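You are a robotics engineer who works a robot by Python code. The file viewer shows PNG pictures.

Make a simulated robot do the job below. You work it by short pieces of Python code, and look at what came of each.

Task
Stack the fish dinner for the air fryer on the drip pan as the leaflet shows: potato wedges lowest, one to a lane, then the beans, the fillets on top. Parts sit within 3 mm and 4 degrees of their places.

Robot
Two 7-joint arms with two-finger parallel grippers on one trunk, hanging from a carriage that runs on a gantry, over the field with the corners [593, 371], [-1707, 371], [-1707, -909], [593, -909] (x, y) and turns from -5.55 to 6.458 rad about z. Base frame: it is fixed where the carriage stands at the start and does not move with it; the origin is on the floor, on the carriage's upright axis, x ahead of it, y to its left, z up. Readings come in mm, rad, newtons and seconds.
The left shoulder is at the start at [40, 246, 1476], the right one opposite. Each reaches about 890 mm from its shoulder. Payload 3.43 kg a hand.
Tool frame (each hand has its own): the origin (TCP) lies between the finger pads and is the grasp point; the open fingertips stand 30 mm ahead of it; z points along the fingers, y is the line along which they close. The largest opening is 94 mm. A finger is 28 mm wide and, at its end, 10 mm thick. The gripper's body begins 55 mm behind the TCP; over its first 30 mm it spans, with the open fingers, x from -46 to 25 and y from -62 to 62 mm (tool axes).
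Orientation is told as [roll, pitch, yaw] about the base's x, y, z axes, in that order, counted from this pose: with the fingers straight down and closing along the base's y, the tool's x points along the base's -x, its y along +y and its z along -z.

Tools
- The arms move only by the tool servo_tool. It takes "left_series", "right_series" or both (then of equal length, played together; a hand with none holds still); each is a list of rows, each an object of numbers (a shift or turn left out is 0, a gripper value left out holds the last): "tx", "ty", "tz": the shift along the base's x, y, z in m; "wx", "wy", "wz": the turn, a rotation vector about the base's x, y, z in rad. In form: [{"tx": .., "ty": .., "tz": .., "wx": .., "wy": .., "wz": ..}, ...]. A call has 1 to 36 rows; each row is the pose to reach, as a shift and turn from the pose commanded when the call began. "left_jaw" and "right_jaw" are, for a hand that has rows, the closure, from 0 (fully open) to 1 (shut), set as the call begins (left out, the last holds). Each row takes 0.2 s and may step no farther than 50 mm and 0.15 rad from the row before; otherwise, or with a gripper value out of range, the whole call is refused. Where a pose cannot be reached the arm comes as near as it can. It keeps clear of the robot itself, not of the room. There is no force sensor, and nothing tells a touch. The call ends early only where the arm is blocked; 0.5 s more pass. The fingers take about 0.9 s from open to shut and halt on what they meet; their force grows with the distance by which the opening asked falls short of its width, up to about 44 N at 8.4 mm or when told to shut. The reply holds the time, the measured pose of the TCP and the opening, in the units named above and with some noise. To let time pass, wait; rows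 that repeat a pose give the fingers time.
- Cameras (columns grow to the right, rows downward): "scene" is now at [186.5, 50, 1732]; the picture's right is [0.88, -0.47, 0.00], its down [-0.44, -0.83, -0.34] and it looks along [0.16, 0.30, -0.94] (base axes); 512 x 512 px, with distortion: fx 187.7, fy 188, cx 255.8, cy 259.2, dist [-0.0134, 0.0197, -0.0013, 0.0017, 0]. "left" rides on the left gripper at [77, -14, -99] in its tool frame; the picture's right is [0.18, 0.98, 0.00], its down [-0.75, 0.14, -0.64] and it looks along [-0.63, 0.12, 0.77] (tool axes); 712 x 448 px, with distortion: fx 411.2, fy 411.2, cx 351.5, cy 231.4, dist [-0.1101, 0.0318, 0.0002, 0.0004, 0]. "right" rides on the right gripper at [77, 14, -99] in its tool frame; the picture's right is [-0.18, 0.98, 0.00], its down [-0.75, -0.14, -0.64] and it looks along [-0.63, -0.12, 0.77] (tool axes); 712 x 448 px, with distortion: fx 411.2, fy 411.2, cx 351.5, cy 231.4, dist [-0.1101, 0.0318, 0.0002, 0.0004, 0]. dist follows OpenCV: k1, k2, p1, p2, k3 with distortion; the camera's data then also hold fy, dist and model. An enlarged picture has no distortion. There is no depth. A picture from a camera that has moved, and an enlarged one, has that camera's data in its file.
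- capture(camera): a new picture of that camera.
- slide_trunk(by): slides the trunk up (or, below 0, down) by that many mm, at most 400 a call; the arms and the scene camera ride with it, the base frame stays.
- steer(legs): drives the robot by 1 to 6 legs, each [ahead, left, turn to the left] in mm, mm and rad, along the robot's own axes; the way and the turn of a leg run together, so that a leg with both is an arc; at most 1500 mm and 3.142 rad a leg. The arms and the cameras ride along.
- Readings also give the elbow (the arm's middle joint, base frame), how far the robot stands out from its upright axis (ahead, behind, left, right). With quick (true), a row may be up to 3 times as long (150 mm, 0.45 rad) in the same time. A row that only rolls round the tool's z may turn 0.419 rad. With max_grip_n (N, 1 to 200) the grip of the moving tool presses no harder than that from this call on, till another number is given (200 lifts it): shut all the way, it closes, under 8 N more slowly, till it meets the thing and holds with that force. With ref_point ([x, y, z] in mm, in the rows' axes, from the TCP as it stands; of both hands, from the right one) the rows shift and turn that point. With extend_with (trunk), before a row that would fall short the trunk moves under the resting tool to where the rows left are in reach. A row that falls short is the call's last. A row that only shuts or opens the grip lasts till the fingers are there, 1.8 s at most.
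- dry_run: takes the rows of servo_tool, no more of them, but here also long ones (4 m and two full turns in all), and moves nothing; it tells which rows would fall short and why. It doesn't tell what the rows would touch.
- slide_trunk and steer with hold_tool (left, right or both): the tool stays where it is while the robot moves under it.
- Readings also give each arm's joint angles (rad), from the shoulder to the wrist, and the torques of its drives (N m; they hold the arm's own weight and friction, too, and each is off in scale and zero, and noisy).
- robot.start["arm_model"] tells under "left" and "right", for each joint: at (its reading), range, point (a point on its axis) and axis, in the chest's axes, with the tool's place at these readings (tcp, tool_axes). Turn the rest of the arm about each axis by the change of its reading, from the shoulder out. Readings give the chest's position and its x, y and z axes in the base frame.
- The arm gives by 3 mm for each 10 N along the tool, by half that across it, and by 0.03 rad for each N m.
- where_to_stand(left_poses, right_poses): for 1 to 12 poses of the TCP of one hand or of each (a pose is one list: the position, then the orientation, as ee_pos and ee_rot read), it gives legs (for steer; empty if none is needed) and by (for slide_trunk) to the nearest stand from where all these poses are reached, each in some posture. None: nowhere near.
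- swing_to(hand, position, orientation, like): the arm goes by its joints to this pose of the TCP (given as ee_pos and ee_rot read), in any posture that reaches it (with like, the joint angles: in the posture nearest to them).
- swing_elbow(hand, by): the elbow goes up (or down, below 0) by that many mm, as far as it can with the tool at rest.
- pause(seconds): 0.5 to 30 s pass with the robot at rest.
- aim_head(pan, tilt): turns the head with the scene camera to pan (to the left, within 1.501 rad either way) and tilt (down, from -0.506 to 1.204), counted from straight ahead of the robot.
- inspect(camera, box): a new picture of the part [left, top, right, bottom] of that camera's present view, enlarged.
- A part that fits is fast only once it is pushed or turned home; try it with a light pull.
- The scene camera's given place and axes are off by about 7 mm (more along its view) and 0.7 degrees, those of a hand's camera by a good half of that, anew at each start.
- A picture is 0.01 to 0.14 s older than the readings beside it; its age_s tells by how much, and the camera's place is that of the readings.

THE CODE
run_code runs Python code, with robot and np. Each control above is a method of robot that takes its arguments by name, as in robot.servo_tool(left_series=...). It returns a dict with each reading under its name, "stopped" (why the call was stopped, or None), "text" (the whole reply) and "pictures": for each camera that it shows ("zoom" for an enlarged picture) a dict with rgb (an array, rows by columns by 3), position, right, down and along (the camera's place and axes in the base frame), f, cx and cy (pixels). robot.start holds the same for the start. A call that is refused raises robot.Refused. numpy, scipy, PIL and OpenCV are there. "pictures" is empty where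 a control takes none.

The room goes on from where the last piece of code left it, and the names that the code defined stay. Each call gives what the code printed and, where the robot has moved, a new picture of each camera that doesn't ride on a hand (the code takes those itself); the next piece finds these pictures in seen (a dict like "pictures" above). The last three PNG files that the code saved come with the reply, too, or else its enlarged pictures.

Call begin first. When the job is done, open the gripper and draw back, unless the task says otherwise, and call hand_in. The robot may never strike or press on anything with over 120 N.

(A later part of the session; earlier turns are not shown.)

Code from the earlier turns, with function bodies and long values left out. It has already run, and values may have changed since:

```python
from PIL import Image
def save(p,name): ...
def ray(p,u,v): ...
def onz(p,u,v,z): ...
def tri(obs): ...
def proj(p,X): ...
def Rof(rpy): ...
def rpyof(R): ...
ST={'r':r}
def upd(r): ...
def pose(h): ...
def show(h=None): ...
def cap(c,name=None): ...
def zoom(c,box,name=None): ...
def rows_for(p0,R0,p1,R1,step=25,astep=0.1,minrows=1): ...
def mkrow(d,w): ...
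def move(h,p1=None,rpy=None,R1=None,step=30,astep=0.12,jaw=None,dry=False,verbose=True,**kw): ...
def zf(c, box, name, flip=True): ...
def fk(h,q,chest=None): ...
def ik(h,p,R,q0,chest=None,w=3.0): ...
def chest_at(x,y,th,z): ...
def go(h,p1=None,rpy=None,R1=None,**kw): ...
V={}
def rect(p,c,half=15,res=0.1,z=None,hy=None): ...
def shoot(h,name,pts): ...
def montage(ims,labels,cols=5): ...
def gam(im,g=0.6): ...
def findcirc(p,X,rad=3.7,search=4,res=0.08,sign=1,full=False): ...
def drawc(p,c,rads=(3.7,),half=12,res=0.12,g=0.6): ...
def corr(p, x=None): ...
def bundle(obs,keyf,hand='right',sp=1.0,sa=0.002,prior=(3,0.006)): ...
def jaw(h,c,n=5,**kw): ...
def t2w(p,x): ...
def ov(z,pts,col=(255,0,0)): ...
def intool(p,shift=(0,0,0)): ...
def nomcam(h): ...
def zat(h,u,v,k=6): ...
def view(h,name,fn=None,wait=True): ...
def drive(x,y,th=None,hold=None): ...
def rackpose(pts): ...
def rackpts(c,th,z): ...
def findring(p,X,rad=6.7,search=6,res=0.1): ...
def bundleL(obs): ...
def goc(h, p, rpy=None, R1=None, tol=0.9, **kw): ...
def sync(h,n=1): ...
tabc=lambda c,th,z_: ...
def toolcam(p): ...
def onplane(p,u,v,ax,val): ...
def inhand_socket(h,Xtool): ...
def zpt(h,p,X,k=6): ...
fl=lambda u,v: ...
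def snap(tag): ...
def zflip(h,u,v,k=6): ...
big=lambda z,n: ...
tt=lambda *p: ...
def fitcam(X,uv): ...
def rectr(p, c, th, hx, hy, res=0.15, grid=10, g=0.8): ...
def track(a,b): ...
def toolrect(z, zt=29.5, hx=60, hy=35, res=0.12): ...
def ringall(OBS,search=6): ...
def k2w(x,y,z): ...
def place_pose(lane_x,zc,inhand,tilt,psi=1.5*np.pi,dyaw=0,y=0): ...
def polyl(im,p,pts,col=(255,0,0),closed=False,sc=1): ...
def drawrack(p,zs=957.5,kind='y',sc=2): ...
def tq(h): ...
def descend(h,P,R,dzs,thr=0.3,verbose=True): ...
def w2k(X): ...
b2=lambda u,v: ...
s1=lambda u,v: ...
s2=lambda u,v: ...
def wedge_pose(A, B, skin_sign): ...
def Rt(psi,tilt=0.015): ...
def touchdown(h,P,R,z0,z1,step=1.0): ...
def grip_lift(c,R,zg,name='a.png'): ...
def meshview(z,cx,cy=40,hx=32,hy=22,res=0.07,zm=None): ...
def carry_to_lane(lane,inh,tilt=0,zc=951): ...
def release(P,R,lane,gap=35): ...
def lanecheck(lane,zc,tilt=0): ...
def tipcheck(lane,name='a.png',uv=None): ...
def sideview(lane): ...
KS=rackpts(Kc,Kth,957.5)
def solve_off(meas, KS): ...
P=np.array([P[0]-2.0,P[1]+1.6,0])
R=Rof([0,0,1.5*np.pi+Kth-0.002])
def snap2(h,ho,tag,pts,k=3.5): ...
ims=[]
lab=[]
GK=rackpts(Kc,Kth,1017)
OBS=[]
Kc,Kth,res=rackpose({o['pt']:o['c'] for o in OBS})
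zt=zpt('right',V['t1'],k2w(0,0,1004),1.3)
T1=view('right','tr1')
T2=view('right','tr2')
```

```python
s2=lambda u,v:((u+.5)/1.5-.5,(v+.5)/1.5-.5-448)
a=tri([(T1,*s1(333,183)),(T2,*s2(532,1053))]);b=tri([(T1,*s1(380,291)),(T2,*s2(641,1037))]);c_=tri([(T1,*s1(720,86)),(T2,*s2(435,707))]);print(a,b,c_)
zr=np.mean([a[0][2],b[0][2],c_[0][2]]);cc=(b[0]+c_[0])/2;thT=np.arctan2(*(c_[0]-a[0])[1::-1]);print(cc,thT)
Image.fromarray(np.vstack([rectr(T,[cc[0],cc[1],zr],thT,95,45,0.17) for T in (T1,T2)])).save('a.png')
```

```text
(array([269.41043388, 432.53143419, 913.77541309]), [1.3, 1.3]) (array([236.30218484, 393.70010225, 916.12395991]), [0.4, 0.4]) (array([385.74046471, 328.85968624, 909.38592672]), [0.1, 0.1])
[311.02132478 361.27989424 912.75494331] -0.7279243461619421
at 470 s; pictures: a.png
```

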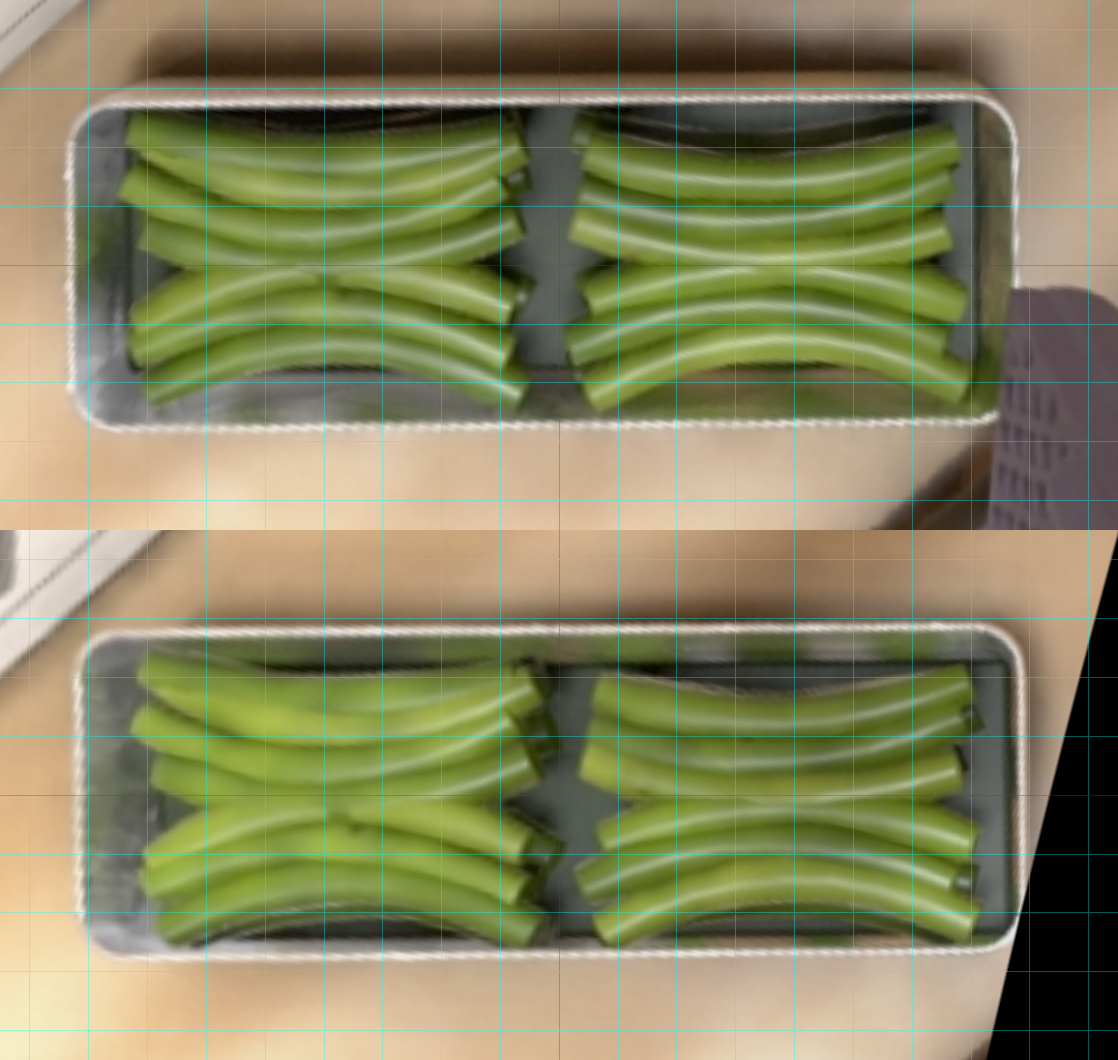

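```python
Tc=np.array([309.7,362.9]);Tth=-0.721
go('right',[320,360,1090],[0,0,0.75*np.pi],step=20)
go('right',[315,365,1090],[0,0,1.3*np.pi],step=20)
R=Rof([0,0,Tth]);d2=np.array([np.cos(Tth),np.sin(Tth)])
go('right',np.r_[Tc-40*d2,1075],R1=R,step=20);go('right',np.r_[Tc-40*d2,1020],R1=R,step=20);show('right')
T3=view('right','tr3');z3=zpt('right',T3,np.r_[Tc,911],1.3)
go('right',np.r_[Tc,990],R1=R,step=15)
T4=view('right','tr4');z4=zat('right',350,150,1.3)
Image.fromarray(np.vstack([rectr(T,[Tc[0],Tc[1],911],Tth,95,45,0.17) for T in (z3,z4)])).save('a.png')
```

```text
right at [ 320.5  359.3 1090.1] [0.0, 0.001, 2.358] err [ 0.5 -0.7  0.1] gap 93.3
right at [ 315.3  363.9 1091. ] [0.005, -0.001, -2.199] err [ 0.3 -1.1  1. ] gap 93.3
right at [ 279.4  388.8 1074.2] [0.002, -0.003, -0.721] err [-0.3 -0.5 -0.8] gap 93.3
right at [ 279.3  388.9 1018.8] [0.002, -0.001, -0.723] err [-0.4 -0.4 -1.2] gap 93.3
right [279.3, 388.9, 1018.8] [0.002, -0.001, -0.723] gap 93.3 elbow [431.9, 193.0, 1432.8] q [1.358, -0.113, -2.224, 0.78, -0.963, 0.262, -1.37]
t 478.3 stopped None base [253.9, -167.9, 1.575] chest z 1521.3
right at [310.1 363.8 990.2] [0.003, -0.002, -0.723] err [0.4 0.9 0.2] gap 93.3
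at 480 s; pictures: scene, a.png
```

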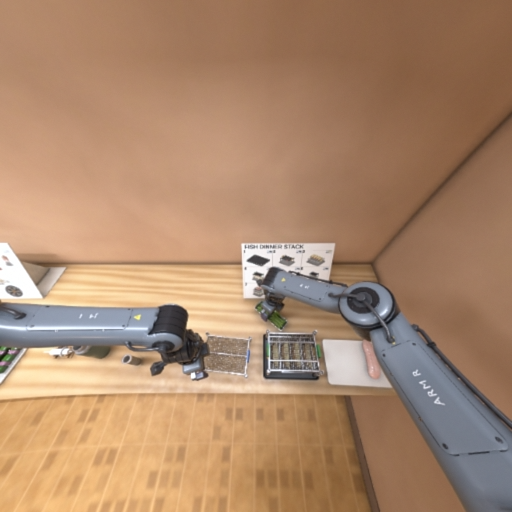

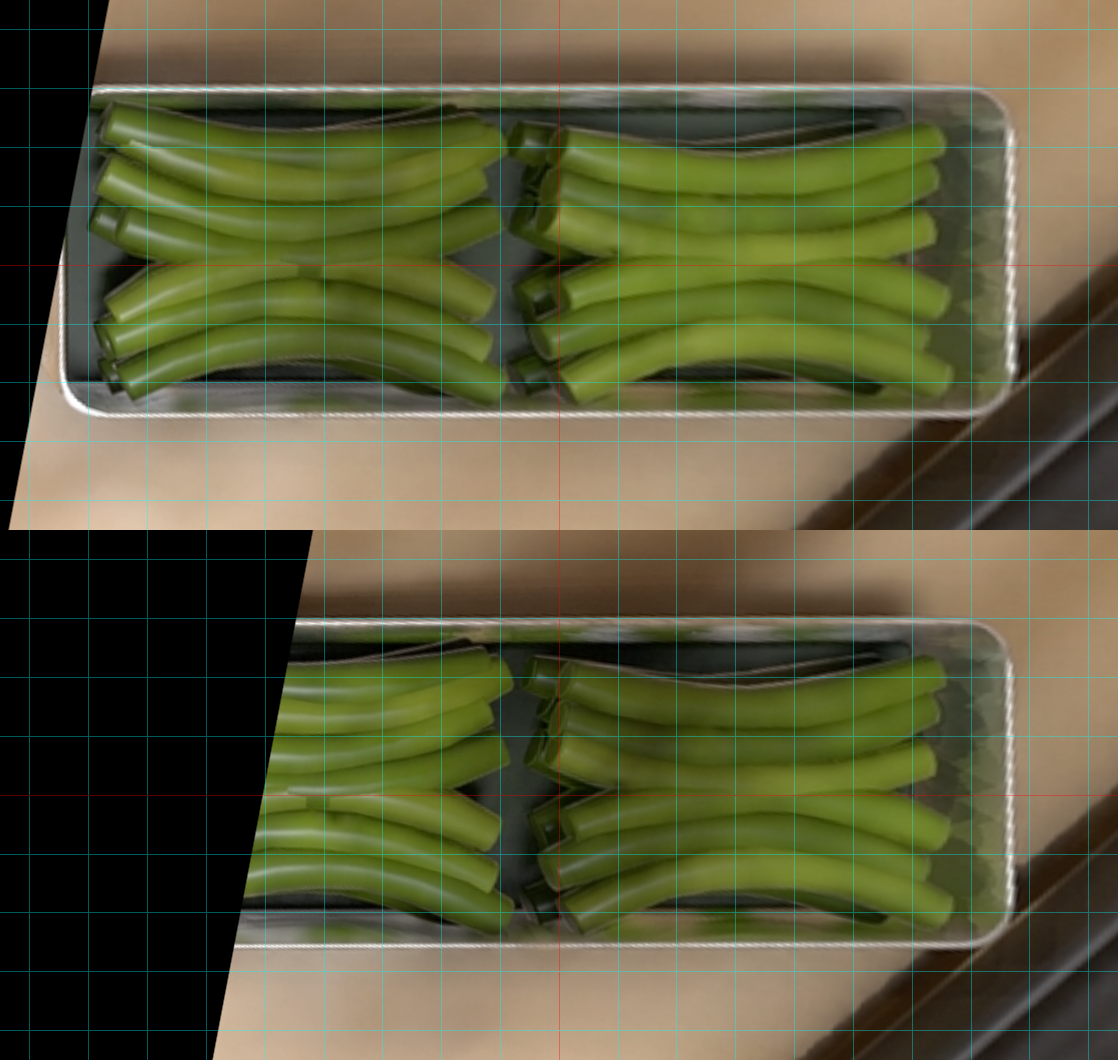

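```python
n2=np.array([-d2[1],d2[0]]);Tc=Tc-3.8*d2+2.2*n2;print(Tc)
go('right',np.r_[Tc,960],R1=R,step=10,jaw=1-76/94);go('right',np.r_[Tc,923],R1=R,step=6)
view('right','tmp');za=zat('right',350,150,1.2)
jaw('right',1,n=8,max_grip_n=20)
view('right','tmp');zb=zat('right',350,150,1.2)
go('right',np.r_[Tc,943],R1=R,step=3)
view('right','tmp');zc=zat('right',350,150,1.2);print(ST['r']['right_finger_gap'])
Image.fromarray(np.vstack([toolrect(z_,12,90,40,0.18) for z_ in(za,zb,zc)])).save('a.png');save(zc,'b.png')
```

```text
[308.29794484 367.06103849]
right at [306.7 365.8 958.9] [0.001, -0.002, -0.719] err [-1.6 -1.3 -1.1] gap 76.4
right at [308.3 367.1 921.9] [0.001, -0.002, -0.719] err [ 0.   0.  -1.1] gap 76.4
right gap 57.5 None
right at [307.8 366.6 942. ] [0.002, -0.001, -0.723] err [-0.5 -0.5 -1. ] gap 57.5
57.5
at 490 s; pictures: scene, a.png, b.png
```

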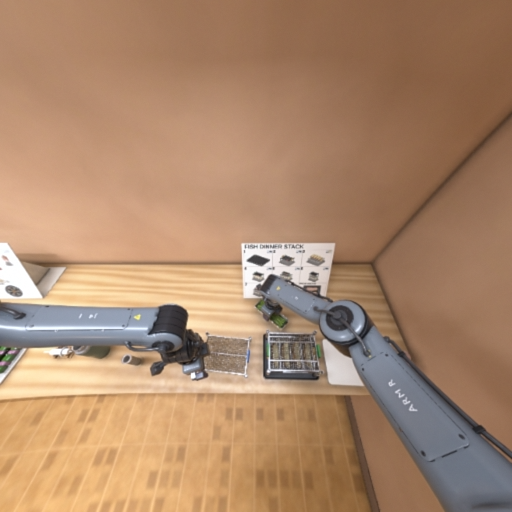

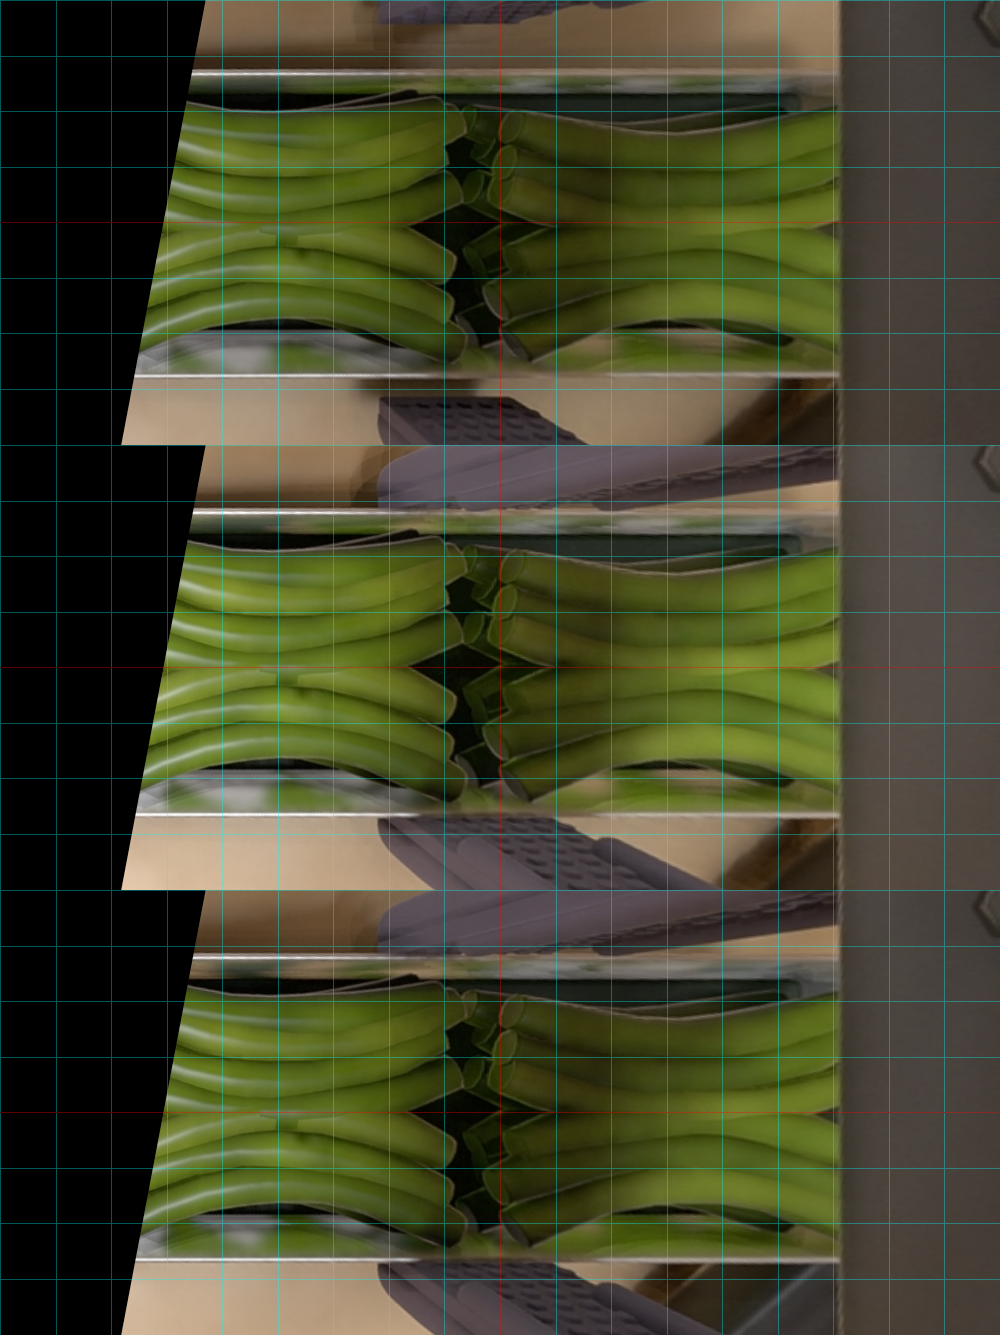

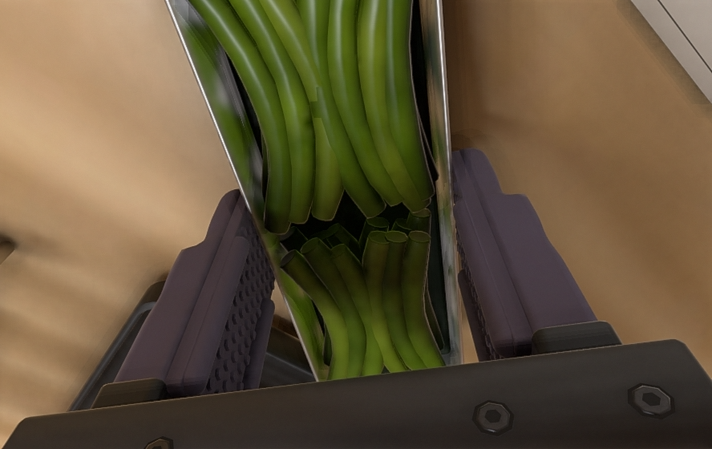

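```python
go('right',np.r_[Tc,1095],R1=R,step=12)
R=Rof([0,0,Kth])
go('right',k2w(0,0,1095),R1=R,step=12,astep=0.06)
go('right',k2w(0,0,1056),R1=R,step=8);show('right')
go('left',[190,70,1130],[0,-0.1,0.55],step=25)
try: go('left',[285,45,1115],[0,-0.2,0.7],step=25)
except RuntimeError as e: print(e)
pr=view('right','tmp');z=zat('right',350,150,1.0)
Image.fromarray(np.vstack([rectr(pr,k2w(0,0,1004.5),Kth,100,75,0.18),rectr(pr,k2w(0,0,1056-14),Kth,100,40,0.18)])).save('a.png')
pl=view('left','tl');Image.fromarray(pl['rgb'][::-1,::-1]).save('b.png')
```

```text
right at [ 307.8  366.7 1093.9] [0.002, -0.001, -0.723] err [-0.5 -0.4 -1.1] gap 57.5
right at [ 377.5  188.9 1094.1] [0.001, 0.001, -0.013] err [-2.1 -1.  -0.9] gap 57.5
right at [ 380.3  189.5 1055.6] [0.001, 0.001, -0.014] err [ 0.7 -0.4 -0.4] gap 57.5
right [380.3, 189.5, 1055.6] [0.001, 0.001, -0.014] gap 57.5 elbow [611.3, 188.0, 1485.0] q [1.517, 0.424, -2.203, 1.92, -0.958, -0.257, -1.695]
t 498.0 stopped None base [253.8, -167.9, 1.575] chest z 1523.1
left at [ 189.9   70.4 1129.4] [-0.002, -0.097, 0.547] err [-0.1  0.4 -0.6] gap 93.3
left at [ 283.4   45.  1116.1] [-0.001, -0.194, 0.702] err [-1.6  0.   1.1] gap 93.3
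at 502 s; pictures: scene, a.png, b.png
```

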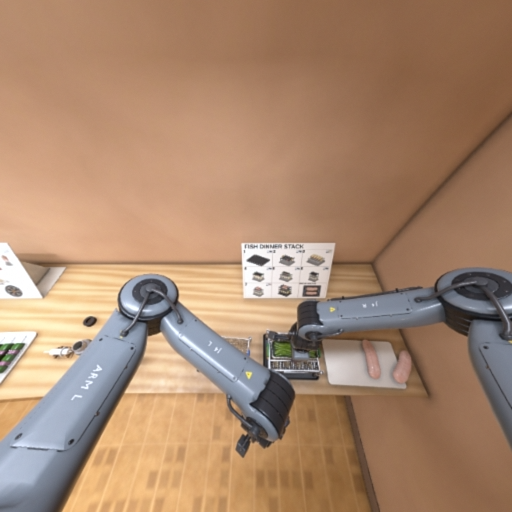

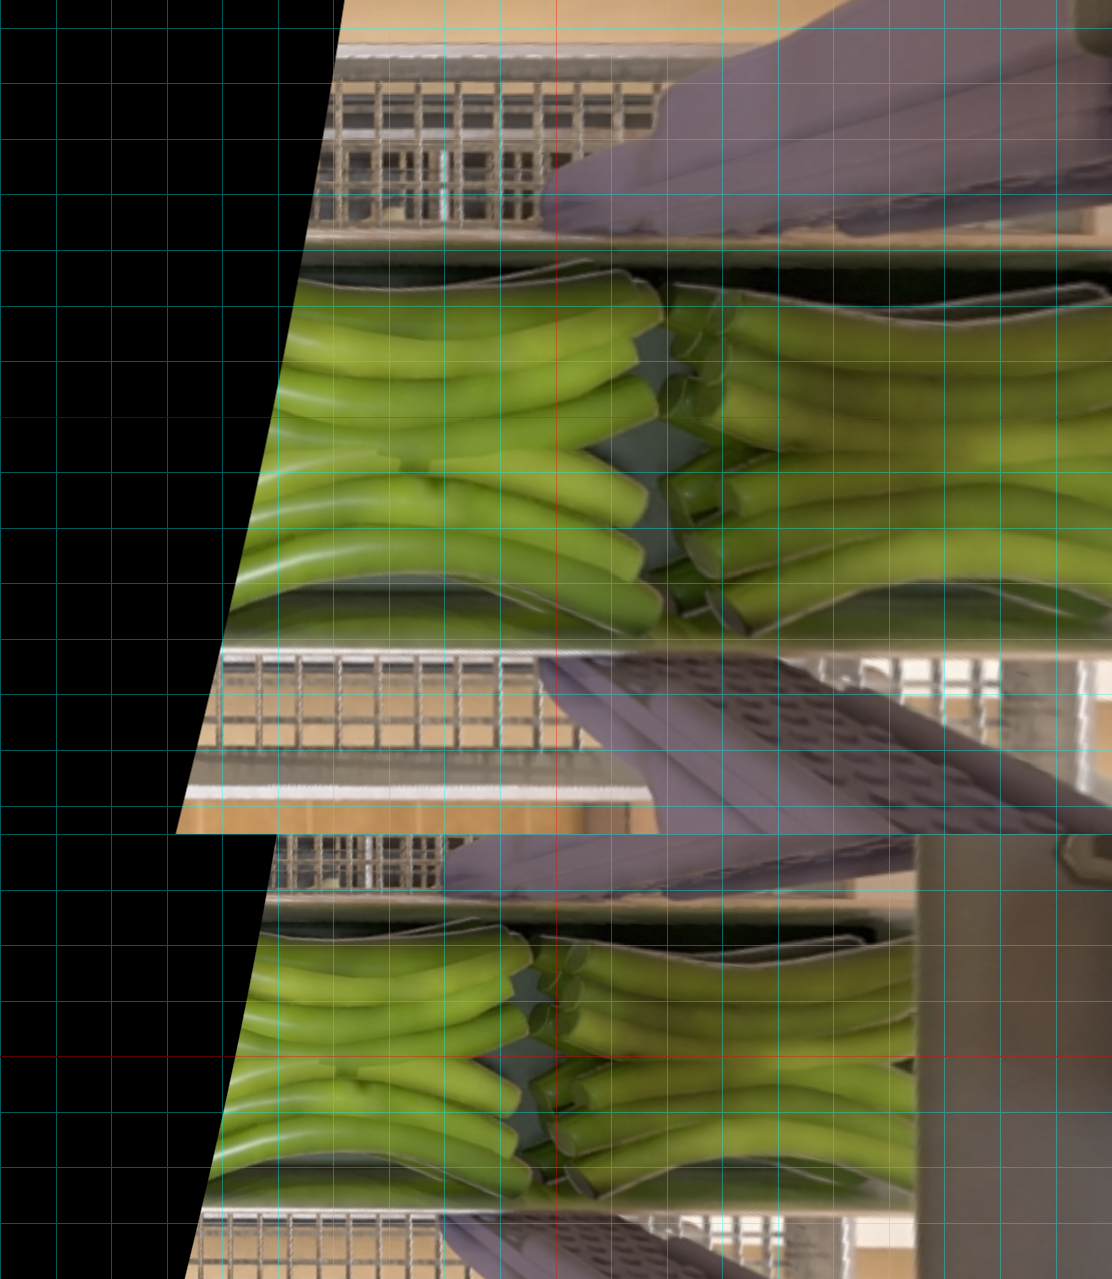

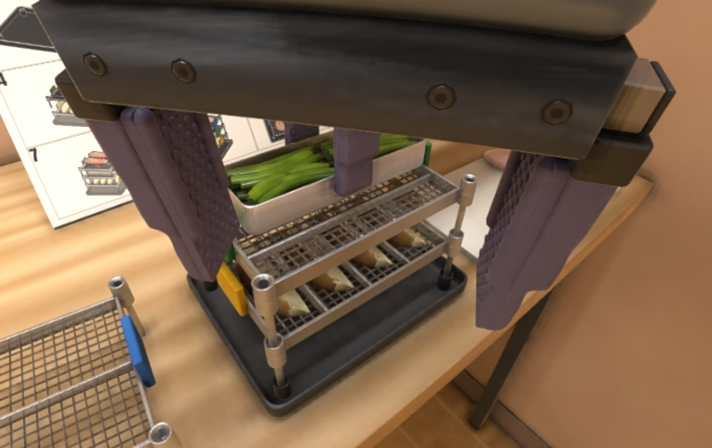

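```python
P=k2w(0,-0.8,1039)
for dz in [12,8,5,3,1.5,0,-1]:
    go('right',P+[0,0,dz],R1=R,step=3,verbose=False);print(dz,ST['r']['right_ee_pos'],tq('right'))
pl=view('left','tl');z=zpt('left',pl,k2w(-20,-30,1005),2.5);Image.fromarray(z['rgb'][::-1,::-1]).save('b.png')
```

```text
12 [379.6, 188.5, 1050.8] [19.54  0.67  9.39  1.47  0.05 -0.05  0.04]
8 [379.5, 189.8, 1045.7] [19.62 -0.28  9.09  1.09  0.08 -0.05  0.14]
5 [378.9, 189.8, 1042.3] [19.57 -0.35  9.62  0.69  0.08  0.03  0.12]
3 [380.5, 188.8, 1042.5] [19.36 -0.04 10.09  0.91  0.03  0.    0.15]
1.5 [380.5, 188.7, 1042.1] [19.22 -0.22  9.16  0.85  0.05 -0.05  0.13]
0 [378.8, 189.5, 1039.5] [18.61  0.42  9.19  0.84  0.21  0.22  0.07]
-1 [378.8, 189.4, 1039.5] [17.81  0.47  8.57  1.31  0.24  0.19  0.17]
at 507 s; pictures: scene, b.png
```

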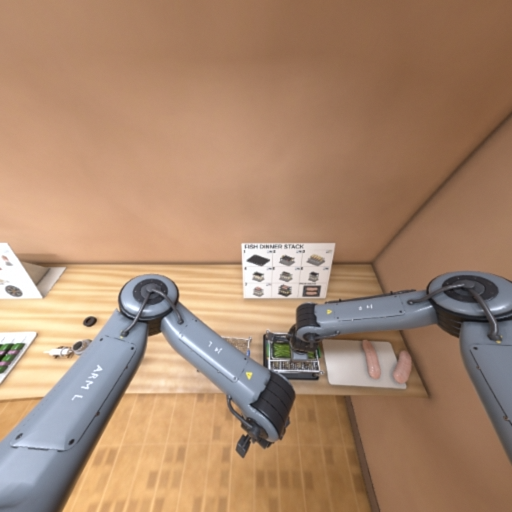

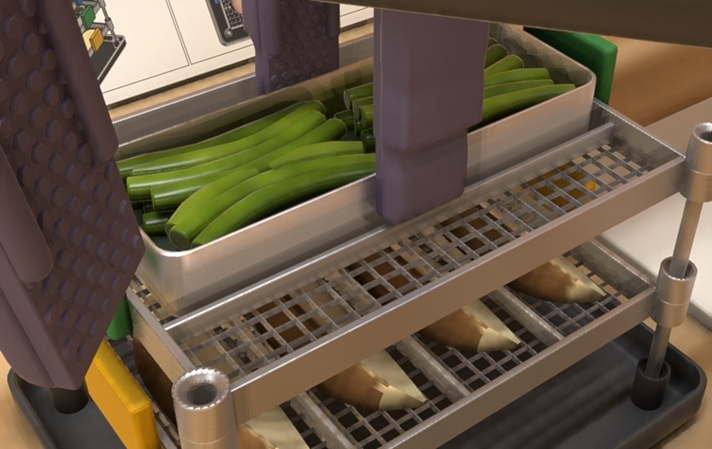

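```python
go('right',P+[0,0,0.3],R1=R,step=3,verbose=False)
jaw('right',1-74/94,n=5)
go('right',P+[0,0,70],R1=R,step=10)
go('left',[190,70,1130],[0,0,0.5],step=25);go('left',[60,150,1120],[0,0,0.3],step=30)
R=Rof([0,0.3,1.5*np.pi+Kth])
go('right',k2w(-10,-25,1175),R1=R,step=20,jaw=0);show('right')
p=view('right','tt');z=zpt('right',p,k2w(0,0,1015),1.5)
Image.fromarray(np.vstack([rectr(z,k2w(0,0,1007),Kth,105,80,0.18),rectr(z,k2w(0,0,1025),Kth,105,40,0.18)])).save('a.png');save(p,'b.png')
```

```text
right gap 73.6 None
right at [ 379.8  189.7 1109.4] [0.002, 0.0, -0.008] err [0.2 0.6 0.4] gap 73.6
left at [ 189.    69.6 1129.9] [-0.002, -0.001, 0.505] err [-1.  -0.4 -0.1] gap 93.3
left at [  61.1  150.  1119.3] [-0.007, 0.003, 0.298] err [ 1.1  0.  -0.7] gap 93.3
right at [ 368.6  165.8 1174.4] [0.001, 0.304, -1.583] err [-0.7  0.8 -0.6] gap 93.4
right [368.6, 165.8, 1174.4] [0.001, 0.304, -1.583] gap 93.4 elbow [604.7, 191.9, 1547.1] q [1.721, 0.407, -2.054, 2.363, -1.278, -0.482, 0.365]
t 517.2 stopped None base [253.9, -167.9, 1.575] chest z 1512.6
at 518 s; pictures: scene, a.png, b.png
```

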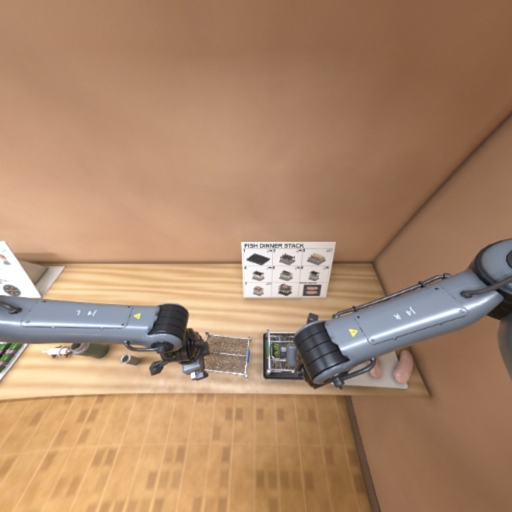

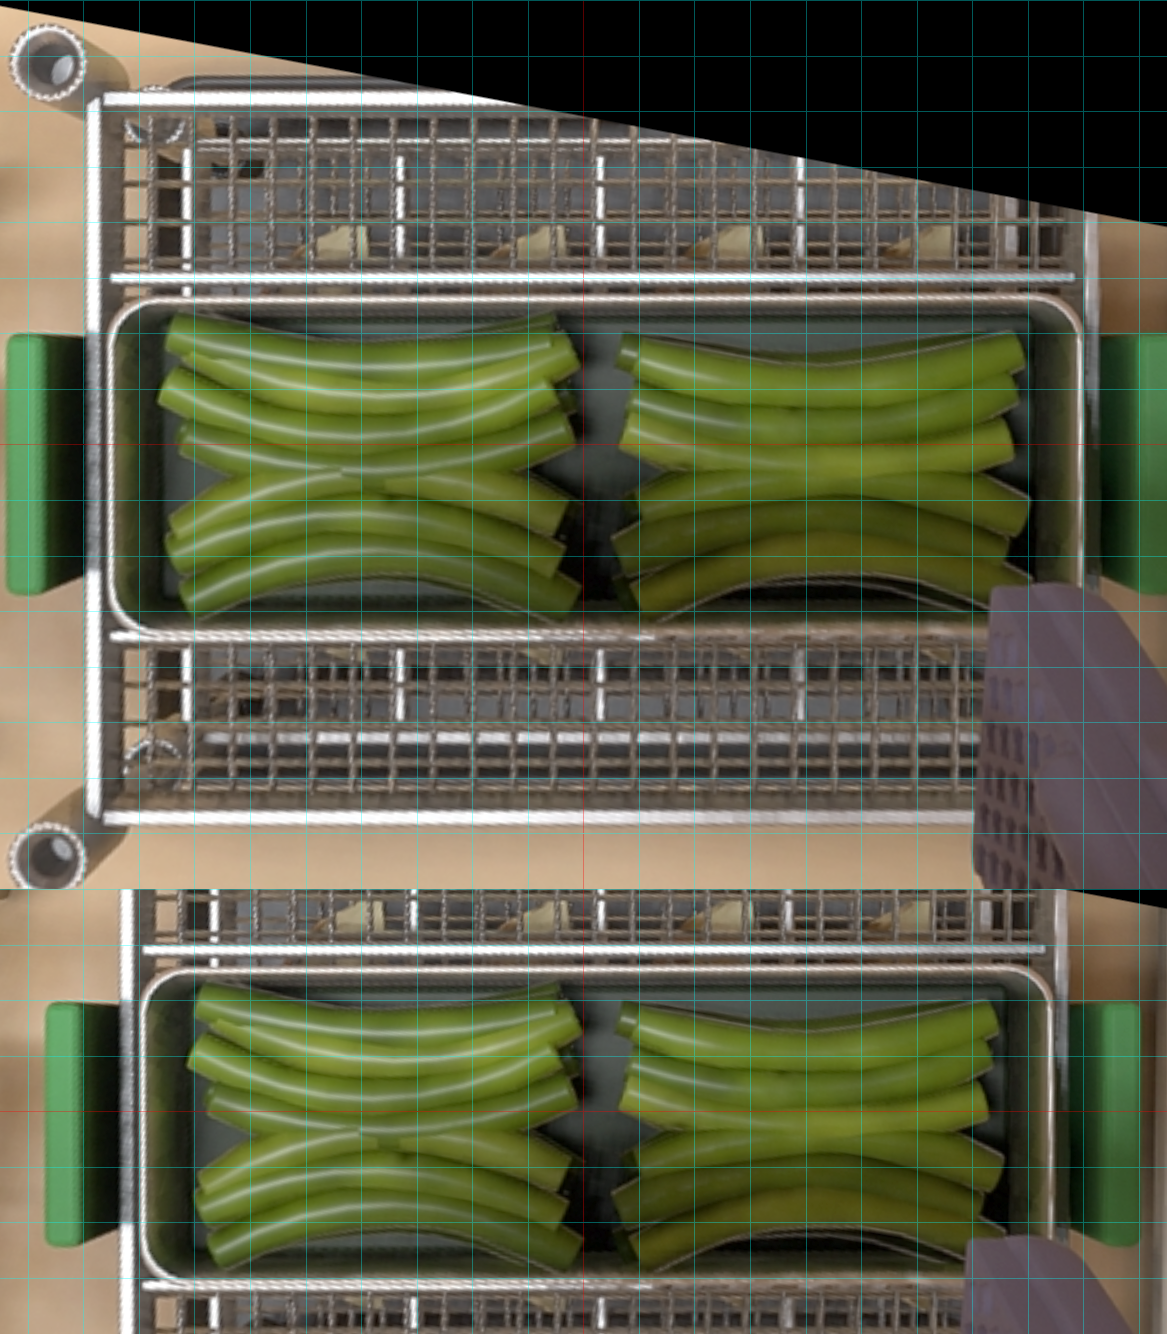

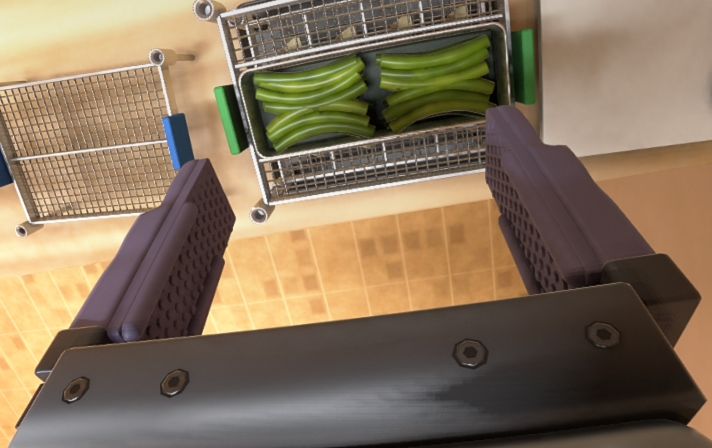

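```python
go('right',[600,190,1170],[0,0,np.pi+0.2],step=30)
go('left',[85,250,1090],[0,0.1,-np.pi/2],step=25);show('left')
p=view('left','bl1','b.png')
```

```text
right at [ 599.1  190.2 1169.6] [-0.002, 0.002, -2.943] err [-0.9  0.2 -0.4] gap 93.4
left at [  85.4  249.8 1088.7] [0.0, 0.103, -1.571] err [ 0.4 -0.2 -1.3] gap 93.3
left [85.4, 249.8, 1088.7] [0.0, 0.103, -1.571] gap 93.3 elbow [-150.4, 173.5, 1510.8] q [1.651, 0.546, -2.187, 1.943, -0.983, -0.232, -0.243]
t 524.2 stopped None base [253.8, -167.9, 1.575] chest z 1501.2
at 525 s; pictures: scene, b.png
```

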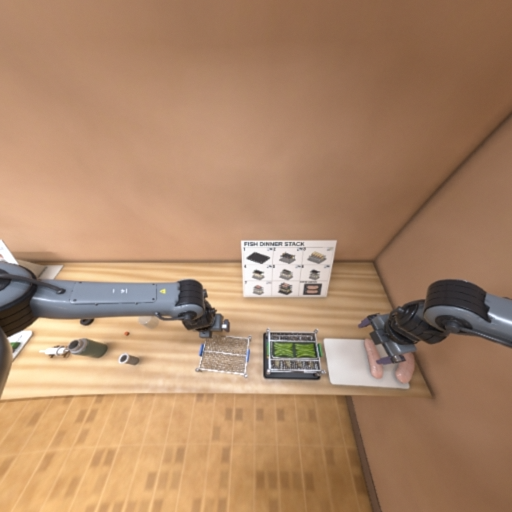

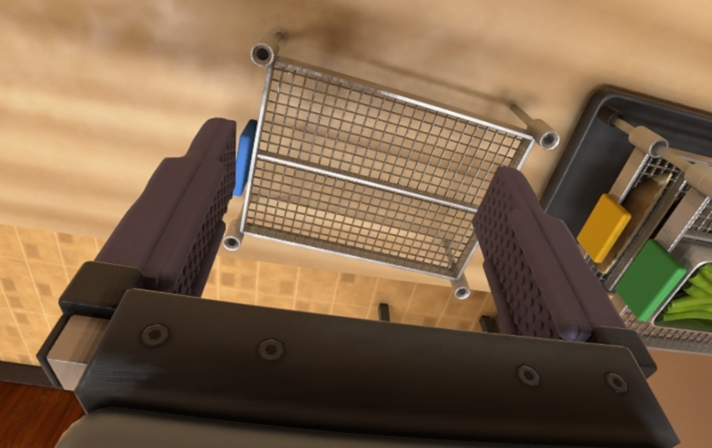

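```python
Bc,Bth,res=rackpose({'D':onz(p,262,54,950),'C':onz(p,550,140,950),'B':onz(p,232,243,950),'A':onz(p,463,293,950)});print(Bc,Bth,res)
OBS=[];shoot('left','bl1',rackpts(Bc,Bth,950));ringall(OBS,4)
Bc,Bth,res=rackpose({o['pt']:o['c'] for o in OBS});print(Bc,Bth,res)
tabB=Bc-95*np.array([np.cos(Bth),np.sin(Bth)]);print(tabB)
R=Rof([0,0,-np.pi/2+Bth])
go('left',np.r_[tabB,1020],R1=R,step=20,jaw=0.75);go('left',np.r_[tabB,997],R1=R,step=8)
go('left',np.r_[tabB,976],R1=R,step=6)
view('left','tmp');z=zat('left',375,170,3);tcz=toolcam(z)
im=np.ascontiguousarray(z['rgb'].copy())
polyl(im,tcz,[[22,-3.2,17],[22,3.2,17],[-22,3.2,17],[-22,-3.2,17]],closed=True);polyl(im,tcz,[[22,-3.2,48],[22,3.2,48]])
Image.fromarray(im).save('b.png')
```

```text
[114.21487985 186.99369149] -0.09190495905203326 [[0.3, -0.3], [-0.6, -0.4], [0.7, 0.4], [-0.4, 0.3]]
bl1 A [201.   109.06 950.  ] 0.42
bl1 B [ 14.09 126.91 950.  ] 0.44
bl1 C [214.24 246.58 950.  ] 0.6
bl1 D [ 26.73 264.02 950.  ] 0.38
[114.01487985 186.64369149] -0.09396988781824864 [[-0.6, 0.4], [0.7, 0.5], [-0.4, -0.3], [0.3, -0.6]]
[ 19.43401243 195.55769836]
left at [  18.8  195.6 1020.6] [0.001, 0.005, -1.667] err [-0.6  0.   0.6] gap 22.9
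left at [ 17.8 197.1 996.4] [0.001, 0.005, -1.667] err [-1.6  1.5 -0.6] gap 22.9
left at [ 19.1 195.9 975.6] [0.0, 0.005, -1.665] err [-0.3  0.3 -0.4] gap 22.9
at 530 s; pictures: scene, a.png, b.png
```

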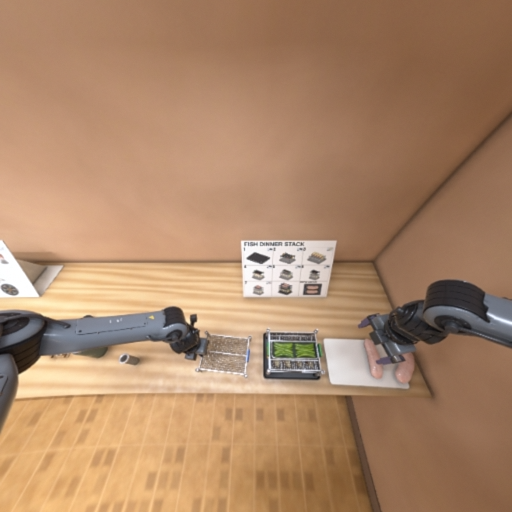

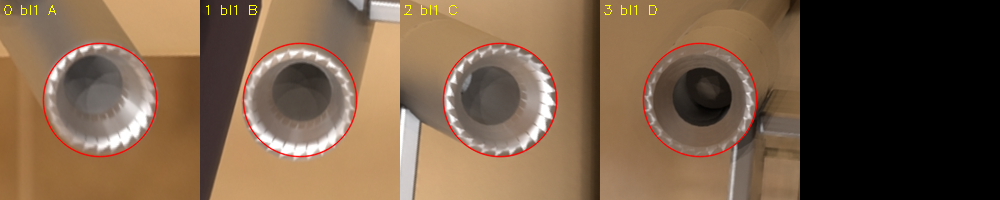

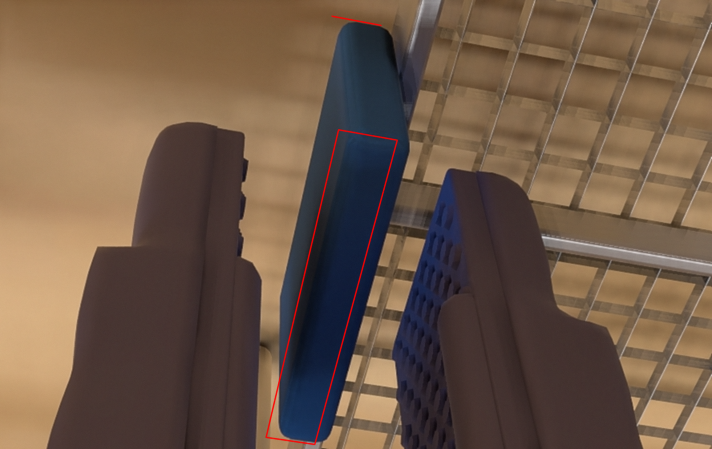

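```python
G=tabB+[1.3,-0.4]
go('left',np.r_[G,975],R1=R,step=6)
jaw('left',1,n=7,max_grip_n=200)
gB=view('left','tmp');zt0=inhand_socket('left',[-69.4,189,23])
assert ST['r']['left_finger_gap']<7.2
go('left',np.r_[G,995],R1=R,step=3)
gC=view('left','tmp');zt1=inhand_socket('left',[-69.4,189,23])
Image.fromarray(np.vstack([w['rgb'] for w in (zt0,zt1)])).save('c.png')
```

```text
left at [ 19.6 196.4 976.2] [0.002, 0.004, -1.668] err [-1.1  1.2  1.2] gap 22.9
left gap 6.4 None
left at [ 19.8 195.8 994.6] [0.003, -0.001, -1.666] err [-0.9  0.6 -0.4] gap 6.4
at 535 s; pictures: scene, c.png
```

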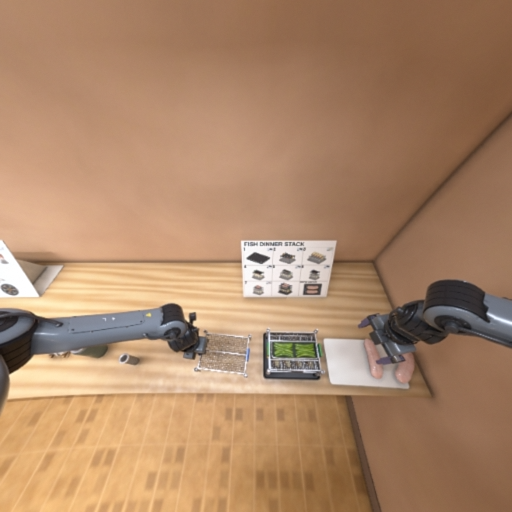

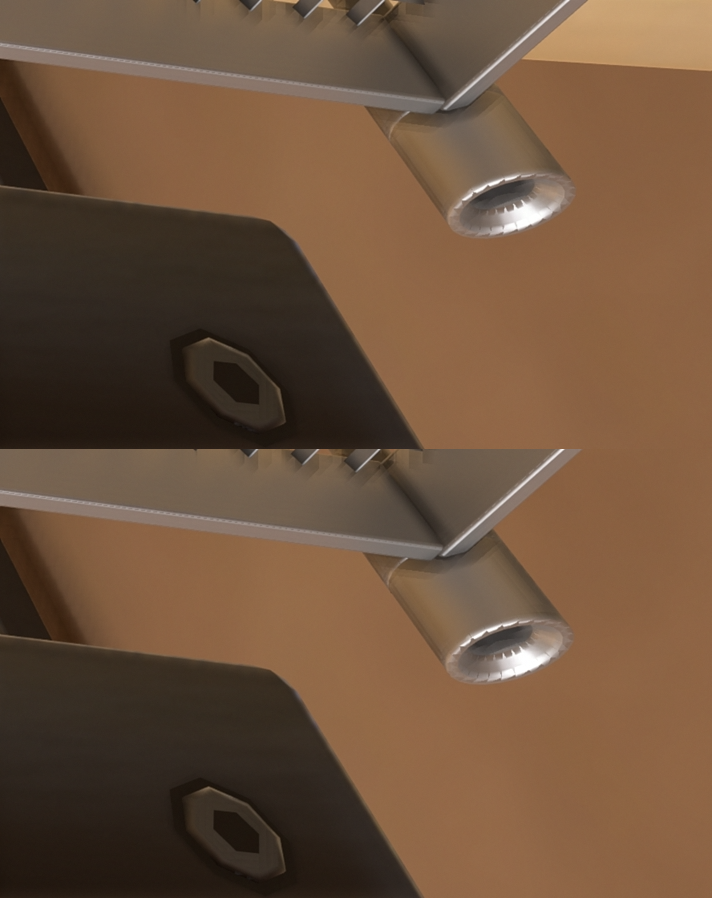

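```python
go('left',np.r_[G,1150],R1=R,step=12)
R=Rof([0,0,-np.pi/2+Kth])
P=np.array([286.0,189.0,0])
go('left',P+[0,0,1150],R1=R,step=15)
go('left',P+[0,0,1121],R1=R,step=6)
KS=rackpts(Kc,Kth,1017)
go('right',[620,215,1130],[0,-0.15,np.pi-0.17],step=25);show()
p=view('right','h1');Image.fromarray(p['rgb'][::-1,::-1]).save('a.png')
HZ={k:zpt('right',p,KS[k]+[0,0,5]) for k in 'AC'}
go('right',[560,70,1120],[0,-0.15,np.pi/2+0.65],step=25)
p=view('right','h2');Image.fromarray(p['rgb'][::-1,::-1]).save('c.png')
HZ2={k:zpt('right',p,KS[k]+[0,0,5]) for k in 'ABC'}
Image.fromarray(montage([gam(z_['rgb'][::-1,::-1],.8) for z_ in [HZ['A'],HZ['C'],HZ2['A'],HZ2['C']]],['A1','C1','A2','C2'],2)).save('b.png')
```

```text
left at [  21.1  194.7 1150.5] [0.003, -0.001, -1.666] err [ 0.4 -0.5  0.5] gap 6.4
left at [ 285.2  189.8 1151.4] [0.001, 0.003, -1.579] err [-0.8  0.8  1.4] gap 6.4
left at [ 284.7  188.6 1121.6] [0.001, 0.003, -1.579] err [-1.3 -0.4  0.6] gap 6.4
right at [ 619.4  214.9 1130.8] [0.004, -0.152, 2.975] err [-0.6 -0.1  0.8] gap 93.4
left [284.7, 188.7, 1121.8] [0.003, 0.003, -1.579] gap 6.4 elbow [18.7, 209.1, 1489.7] q [1.553, 0.045, -1.929, 1.768, -1.22, -0.089, 0.126]
right [619.4, 214.9, 1130.8] [0.004, -0.152, 2.975] gap 93.4 elbow [812.3, -0.9, 1509.7] q [1.726, 1.269, -2.14, 1.997, -1.054, -0.024, 0.846]
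t 544.7 stopped None base [253.8, -167.9, 1.575] chest z 1505.5
right at [ 561.3   71.1 1118.8] [-0.002, -0.152, 2.224] err [ 1.3  1.1 -1.2] gap 93.4
at 548 s; pictures: scene, a.png, c.png, b.png
```

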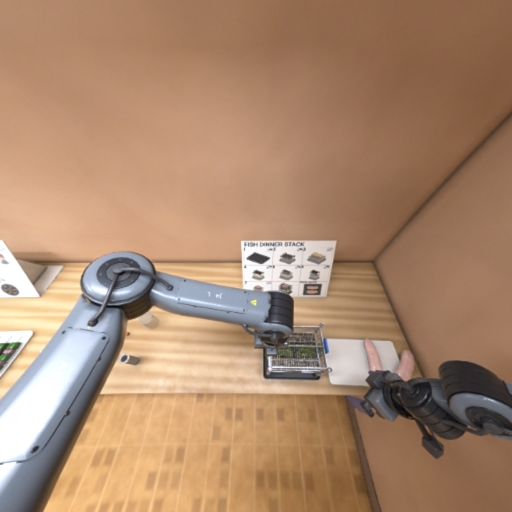

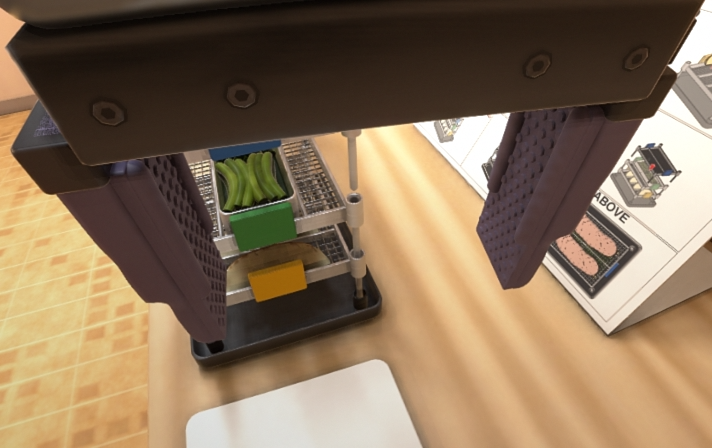

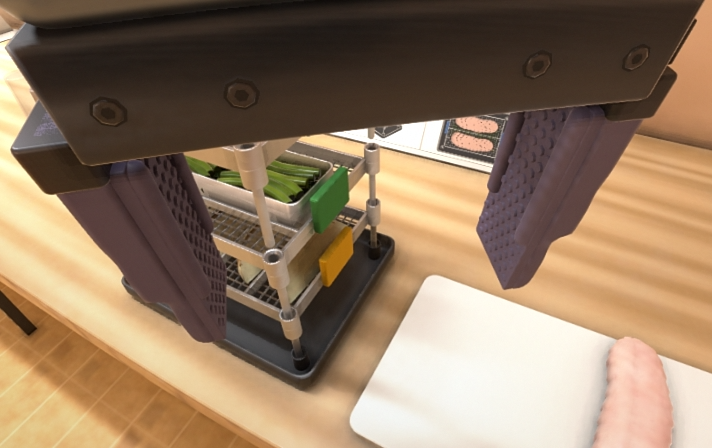

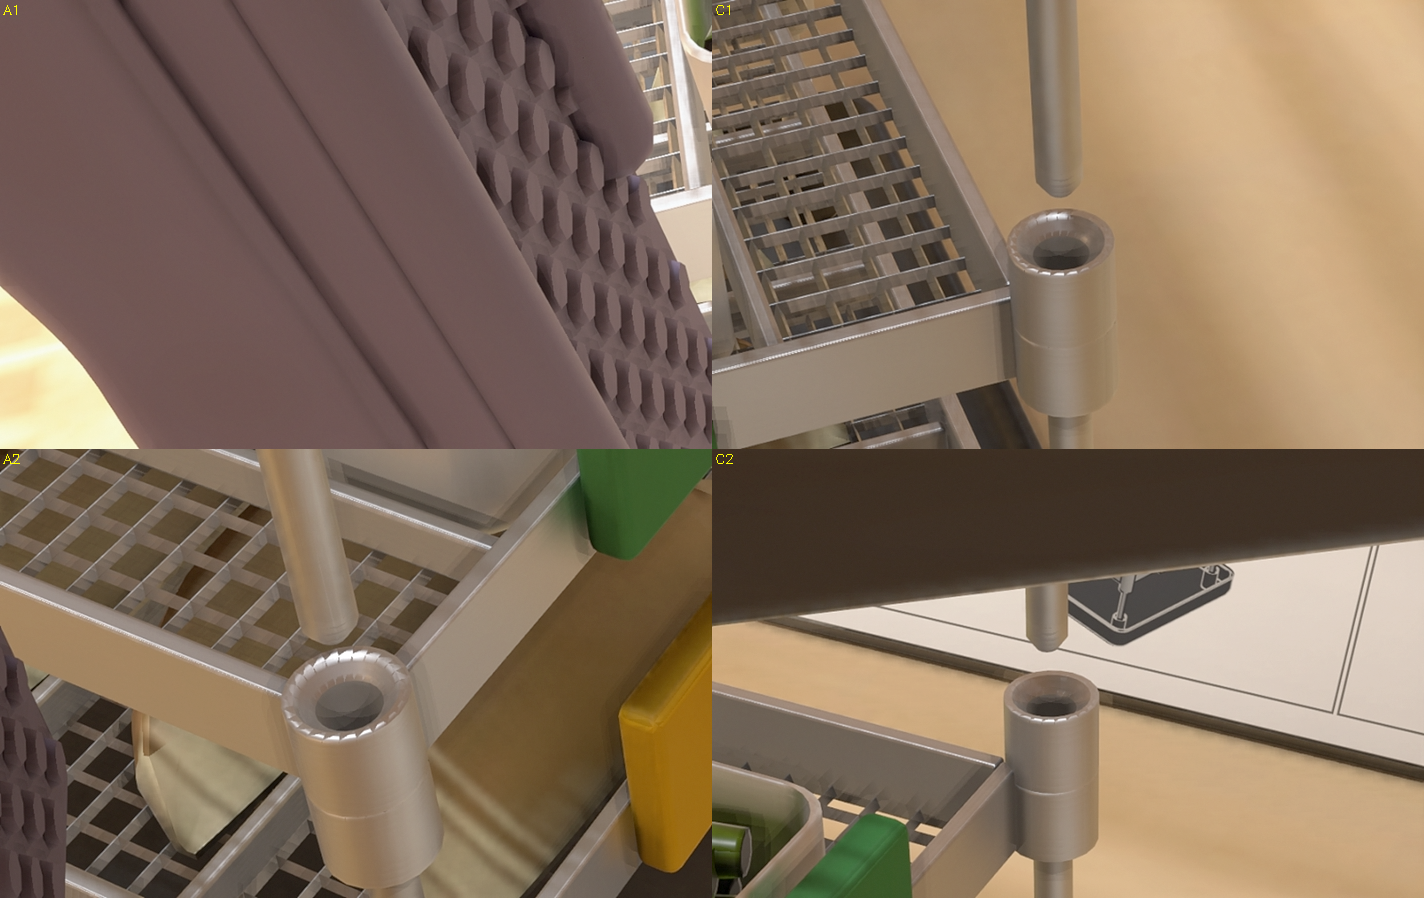

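```python
P=P+[0.4,0,0];ims=[];lab=[]
prev=None
for z_ in [1113,1107,1103,1101,1099.5,1098]:
    go('left',P+[0,0,z_],R1=R,step=2,verbose=False);snap2('left','right',str(z_),[KS['A']+[0,0,20]])
Image.fromarray(montage(ims,lab,3)).save('a.png')
```

```text
1113 [285.1, 188.9, 1112.9] [0.003, 0.003, -1.579] [13.56, 0.15, 12.74, 1.87, 0.12, -0.15, 0.12]
1107 [285.1, 189.5, 1106.6] [0.0, 0.003, -1.58] [13.64, 0.21, 12.85, 1.79, -0.13, -0.01, 0.14]
1103 [286.0, 189.0, 1102.2] [0.0, 0.003, -1.579] [13.42, -0.48, 12.66, 1.82, 0.06, -0.07, 0.11]
1101 [286.2, 188.3, 1101.1] [0.003, 0.005, -1.58] [13.25, -0.53, 12.52, 1.92, 0.17, -0.05, 0.18]
1099.5 [286.2, 188.2, 1100.8] [0.003, 0.005, -1.581] [12.71, 0.0, 11.12, 1.01, 0.14, -0.28, 0.19]
1098 [286.2, 188.3, 1100.8] [0.003, 0.005, -1.581] [12.15, 0.23, 9.19, 0.92, 0.32, -0.41, 0.13]
at 556 s; pictures: scene, a.png
```

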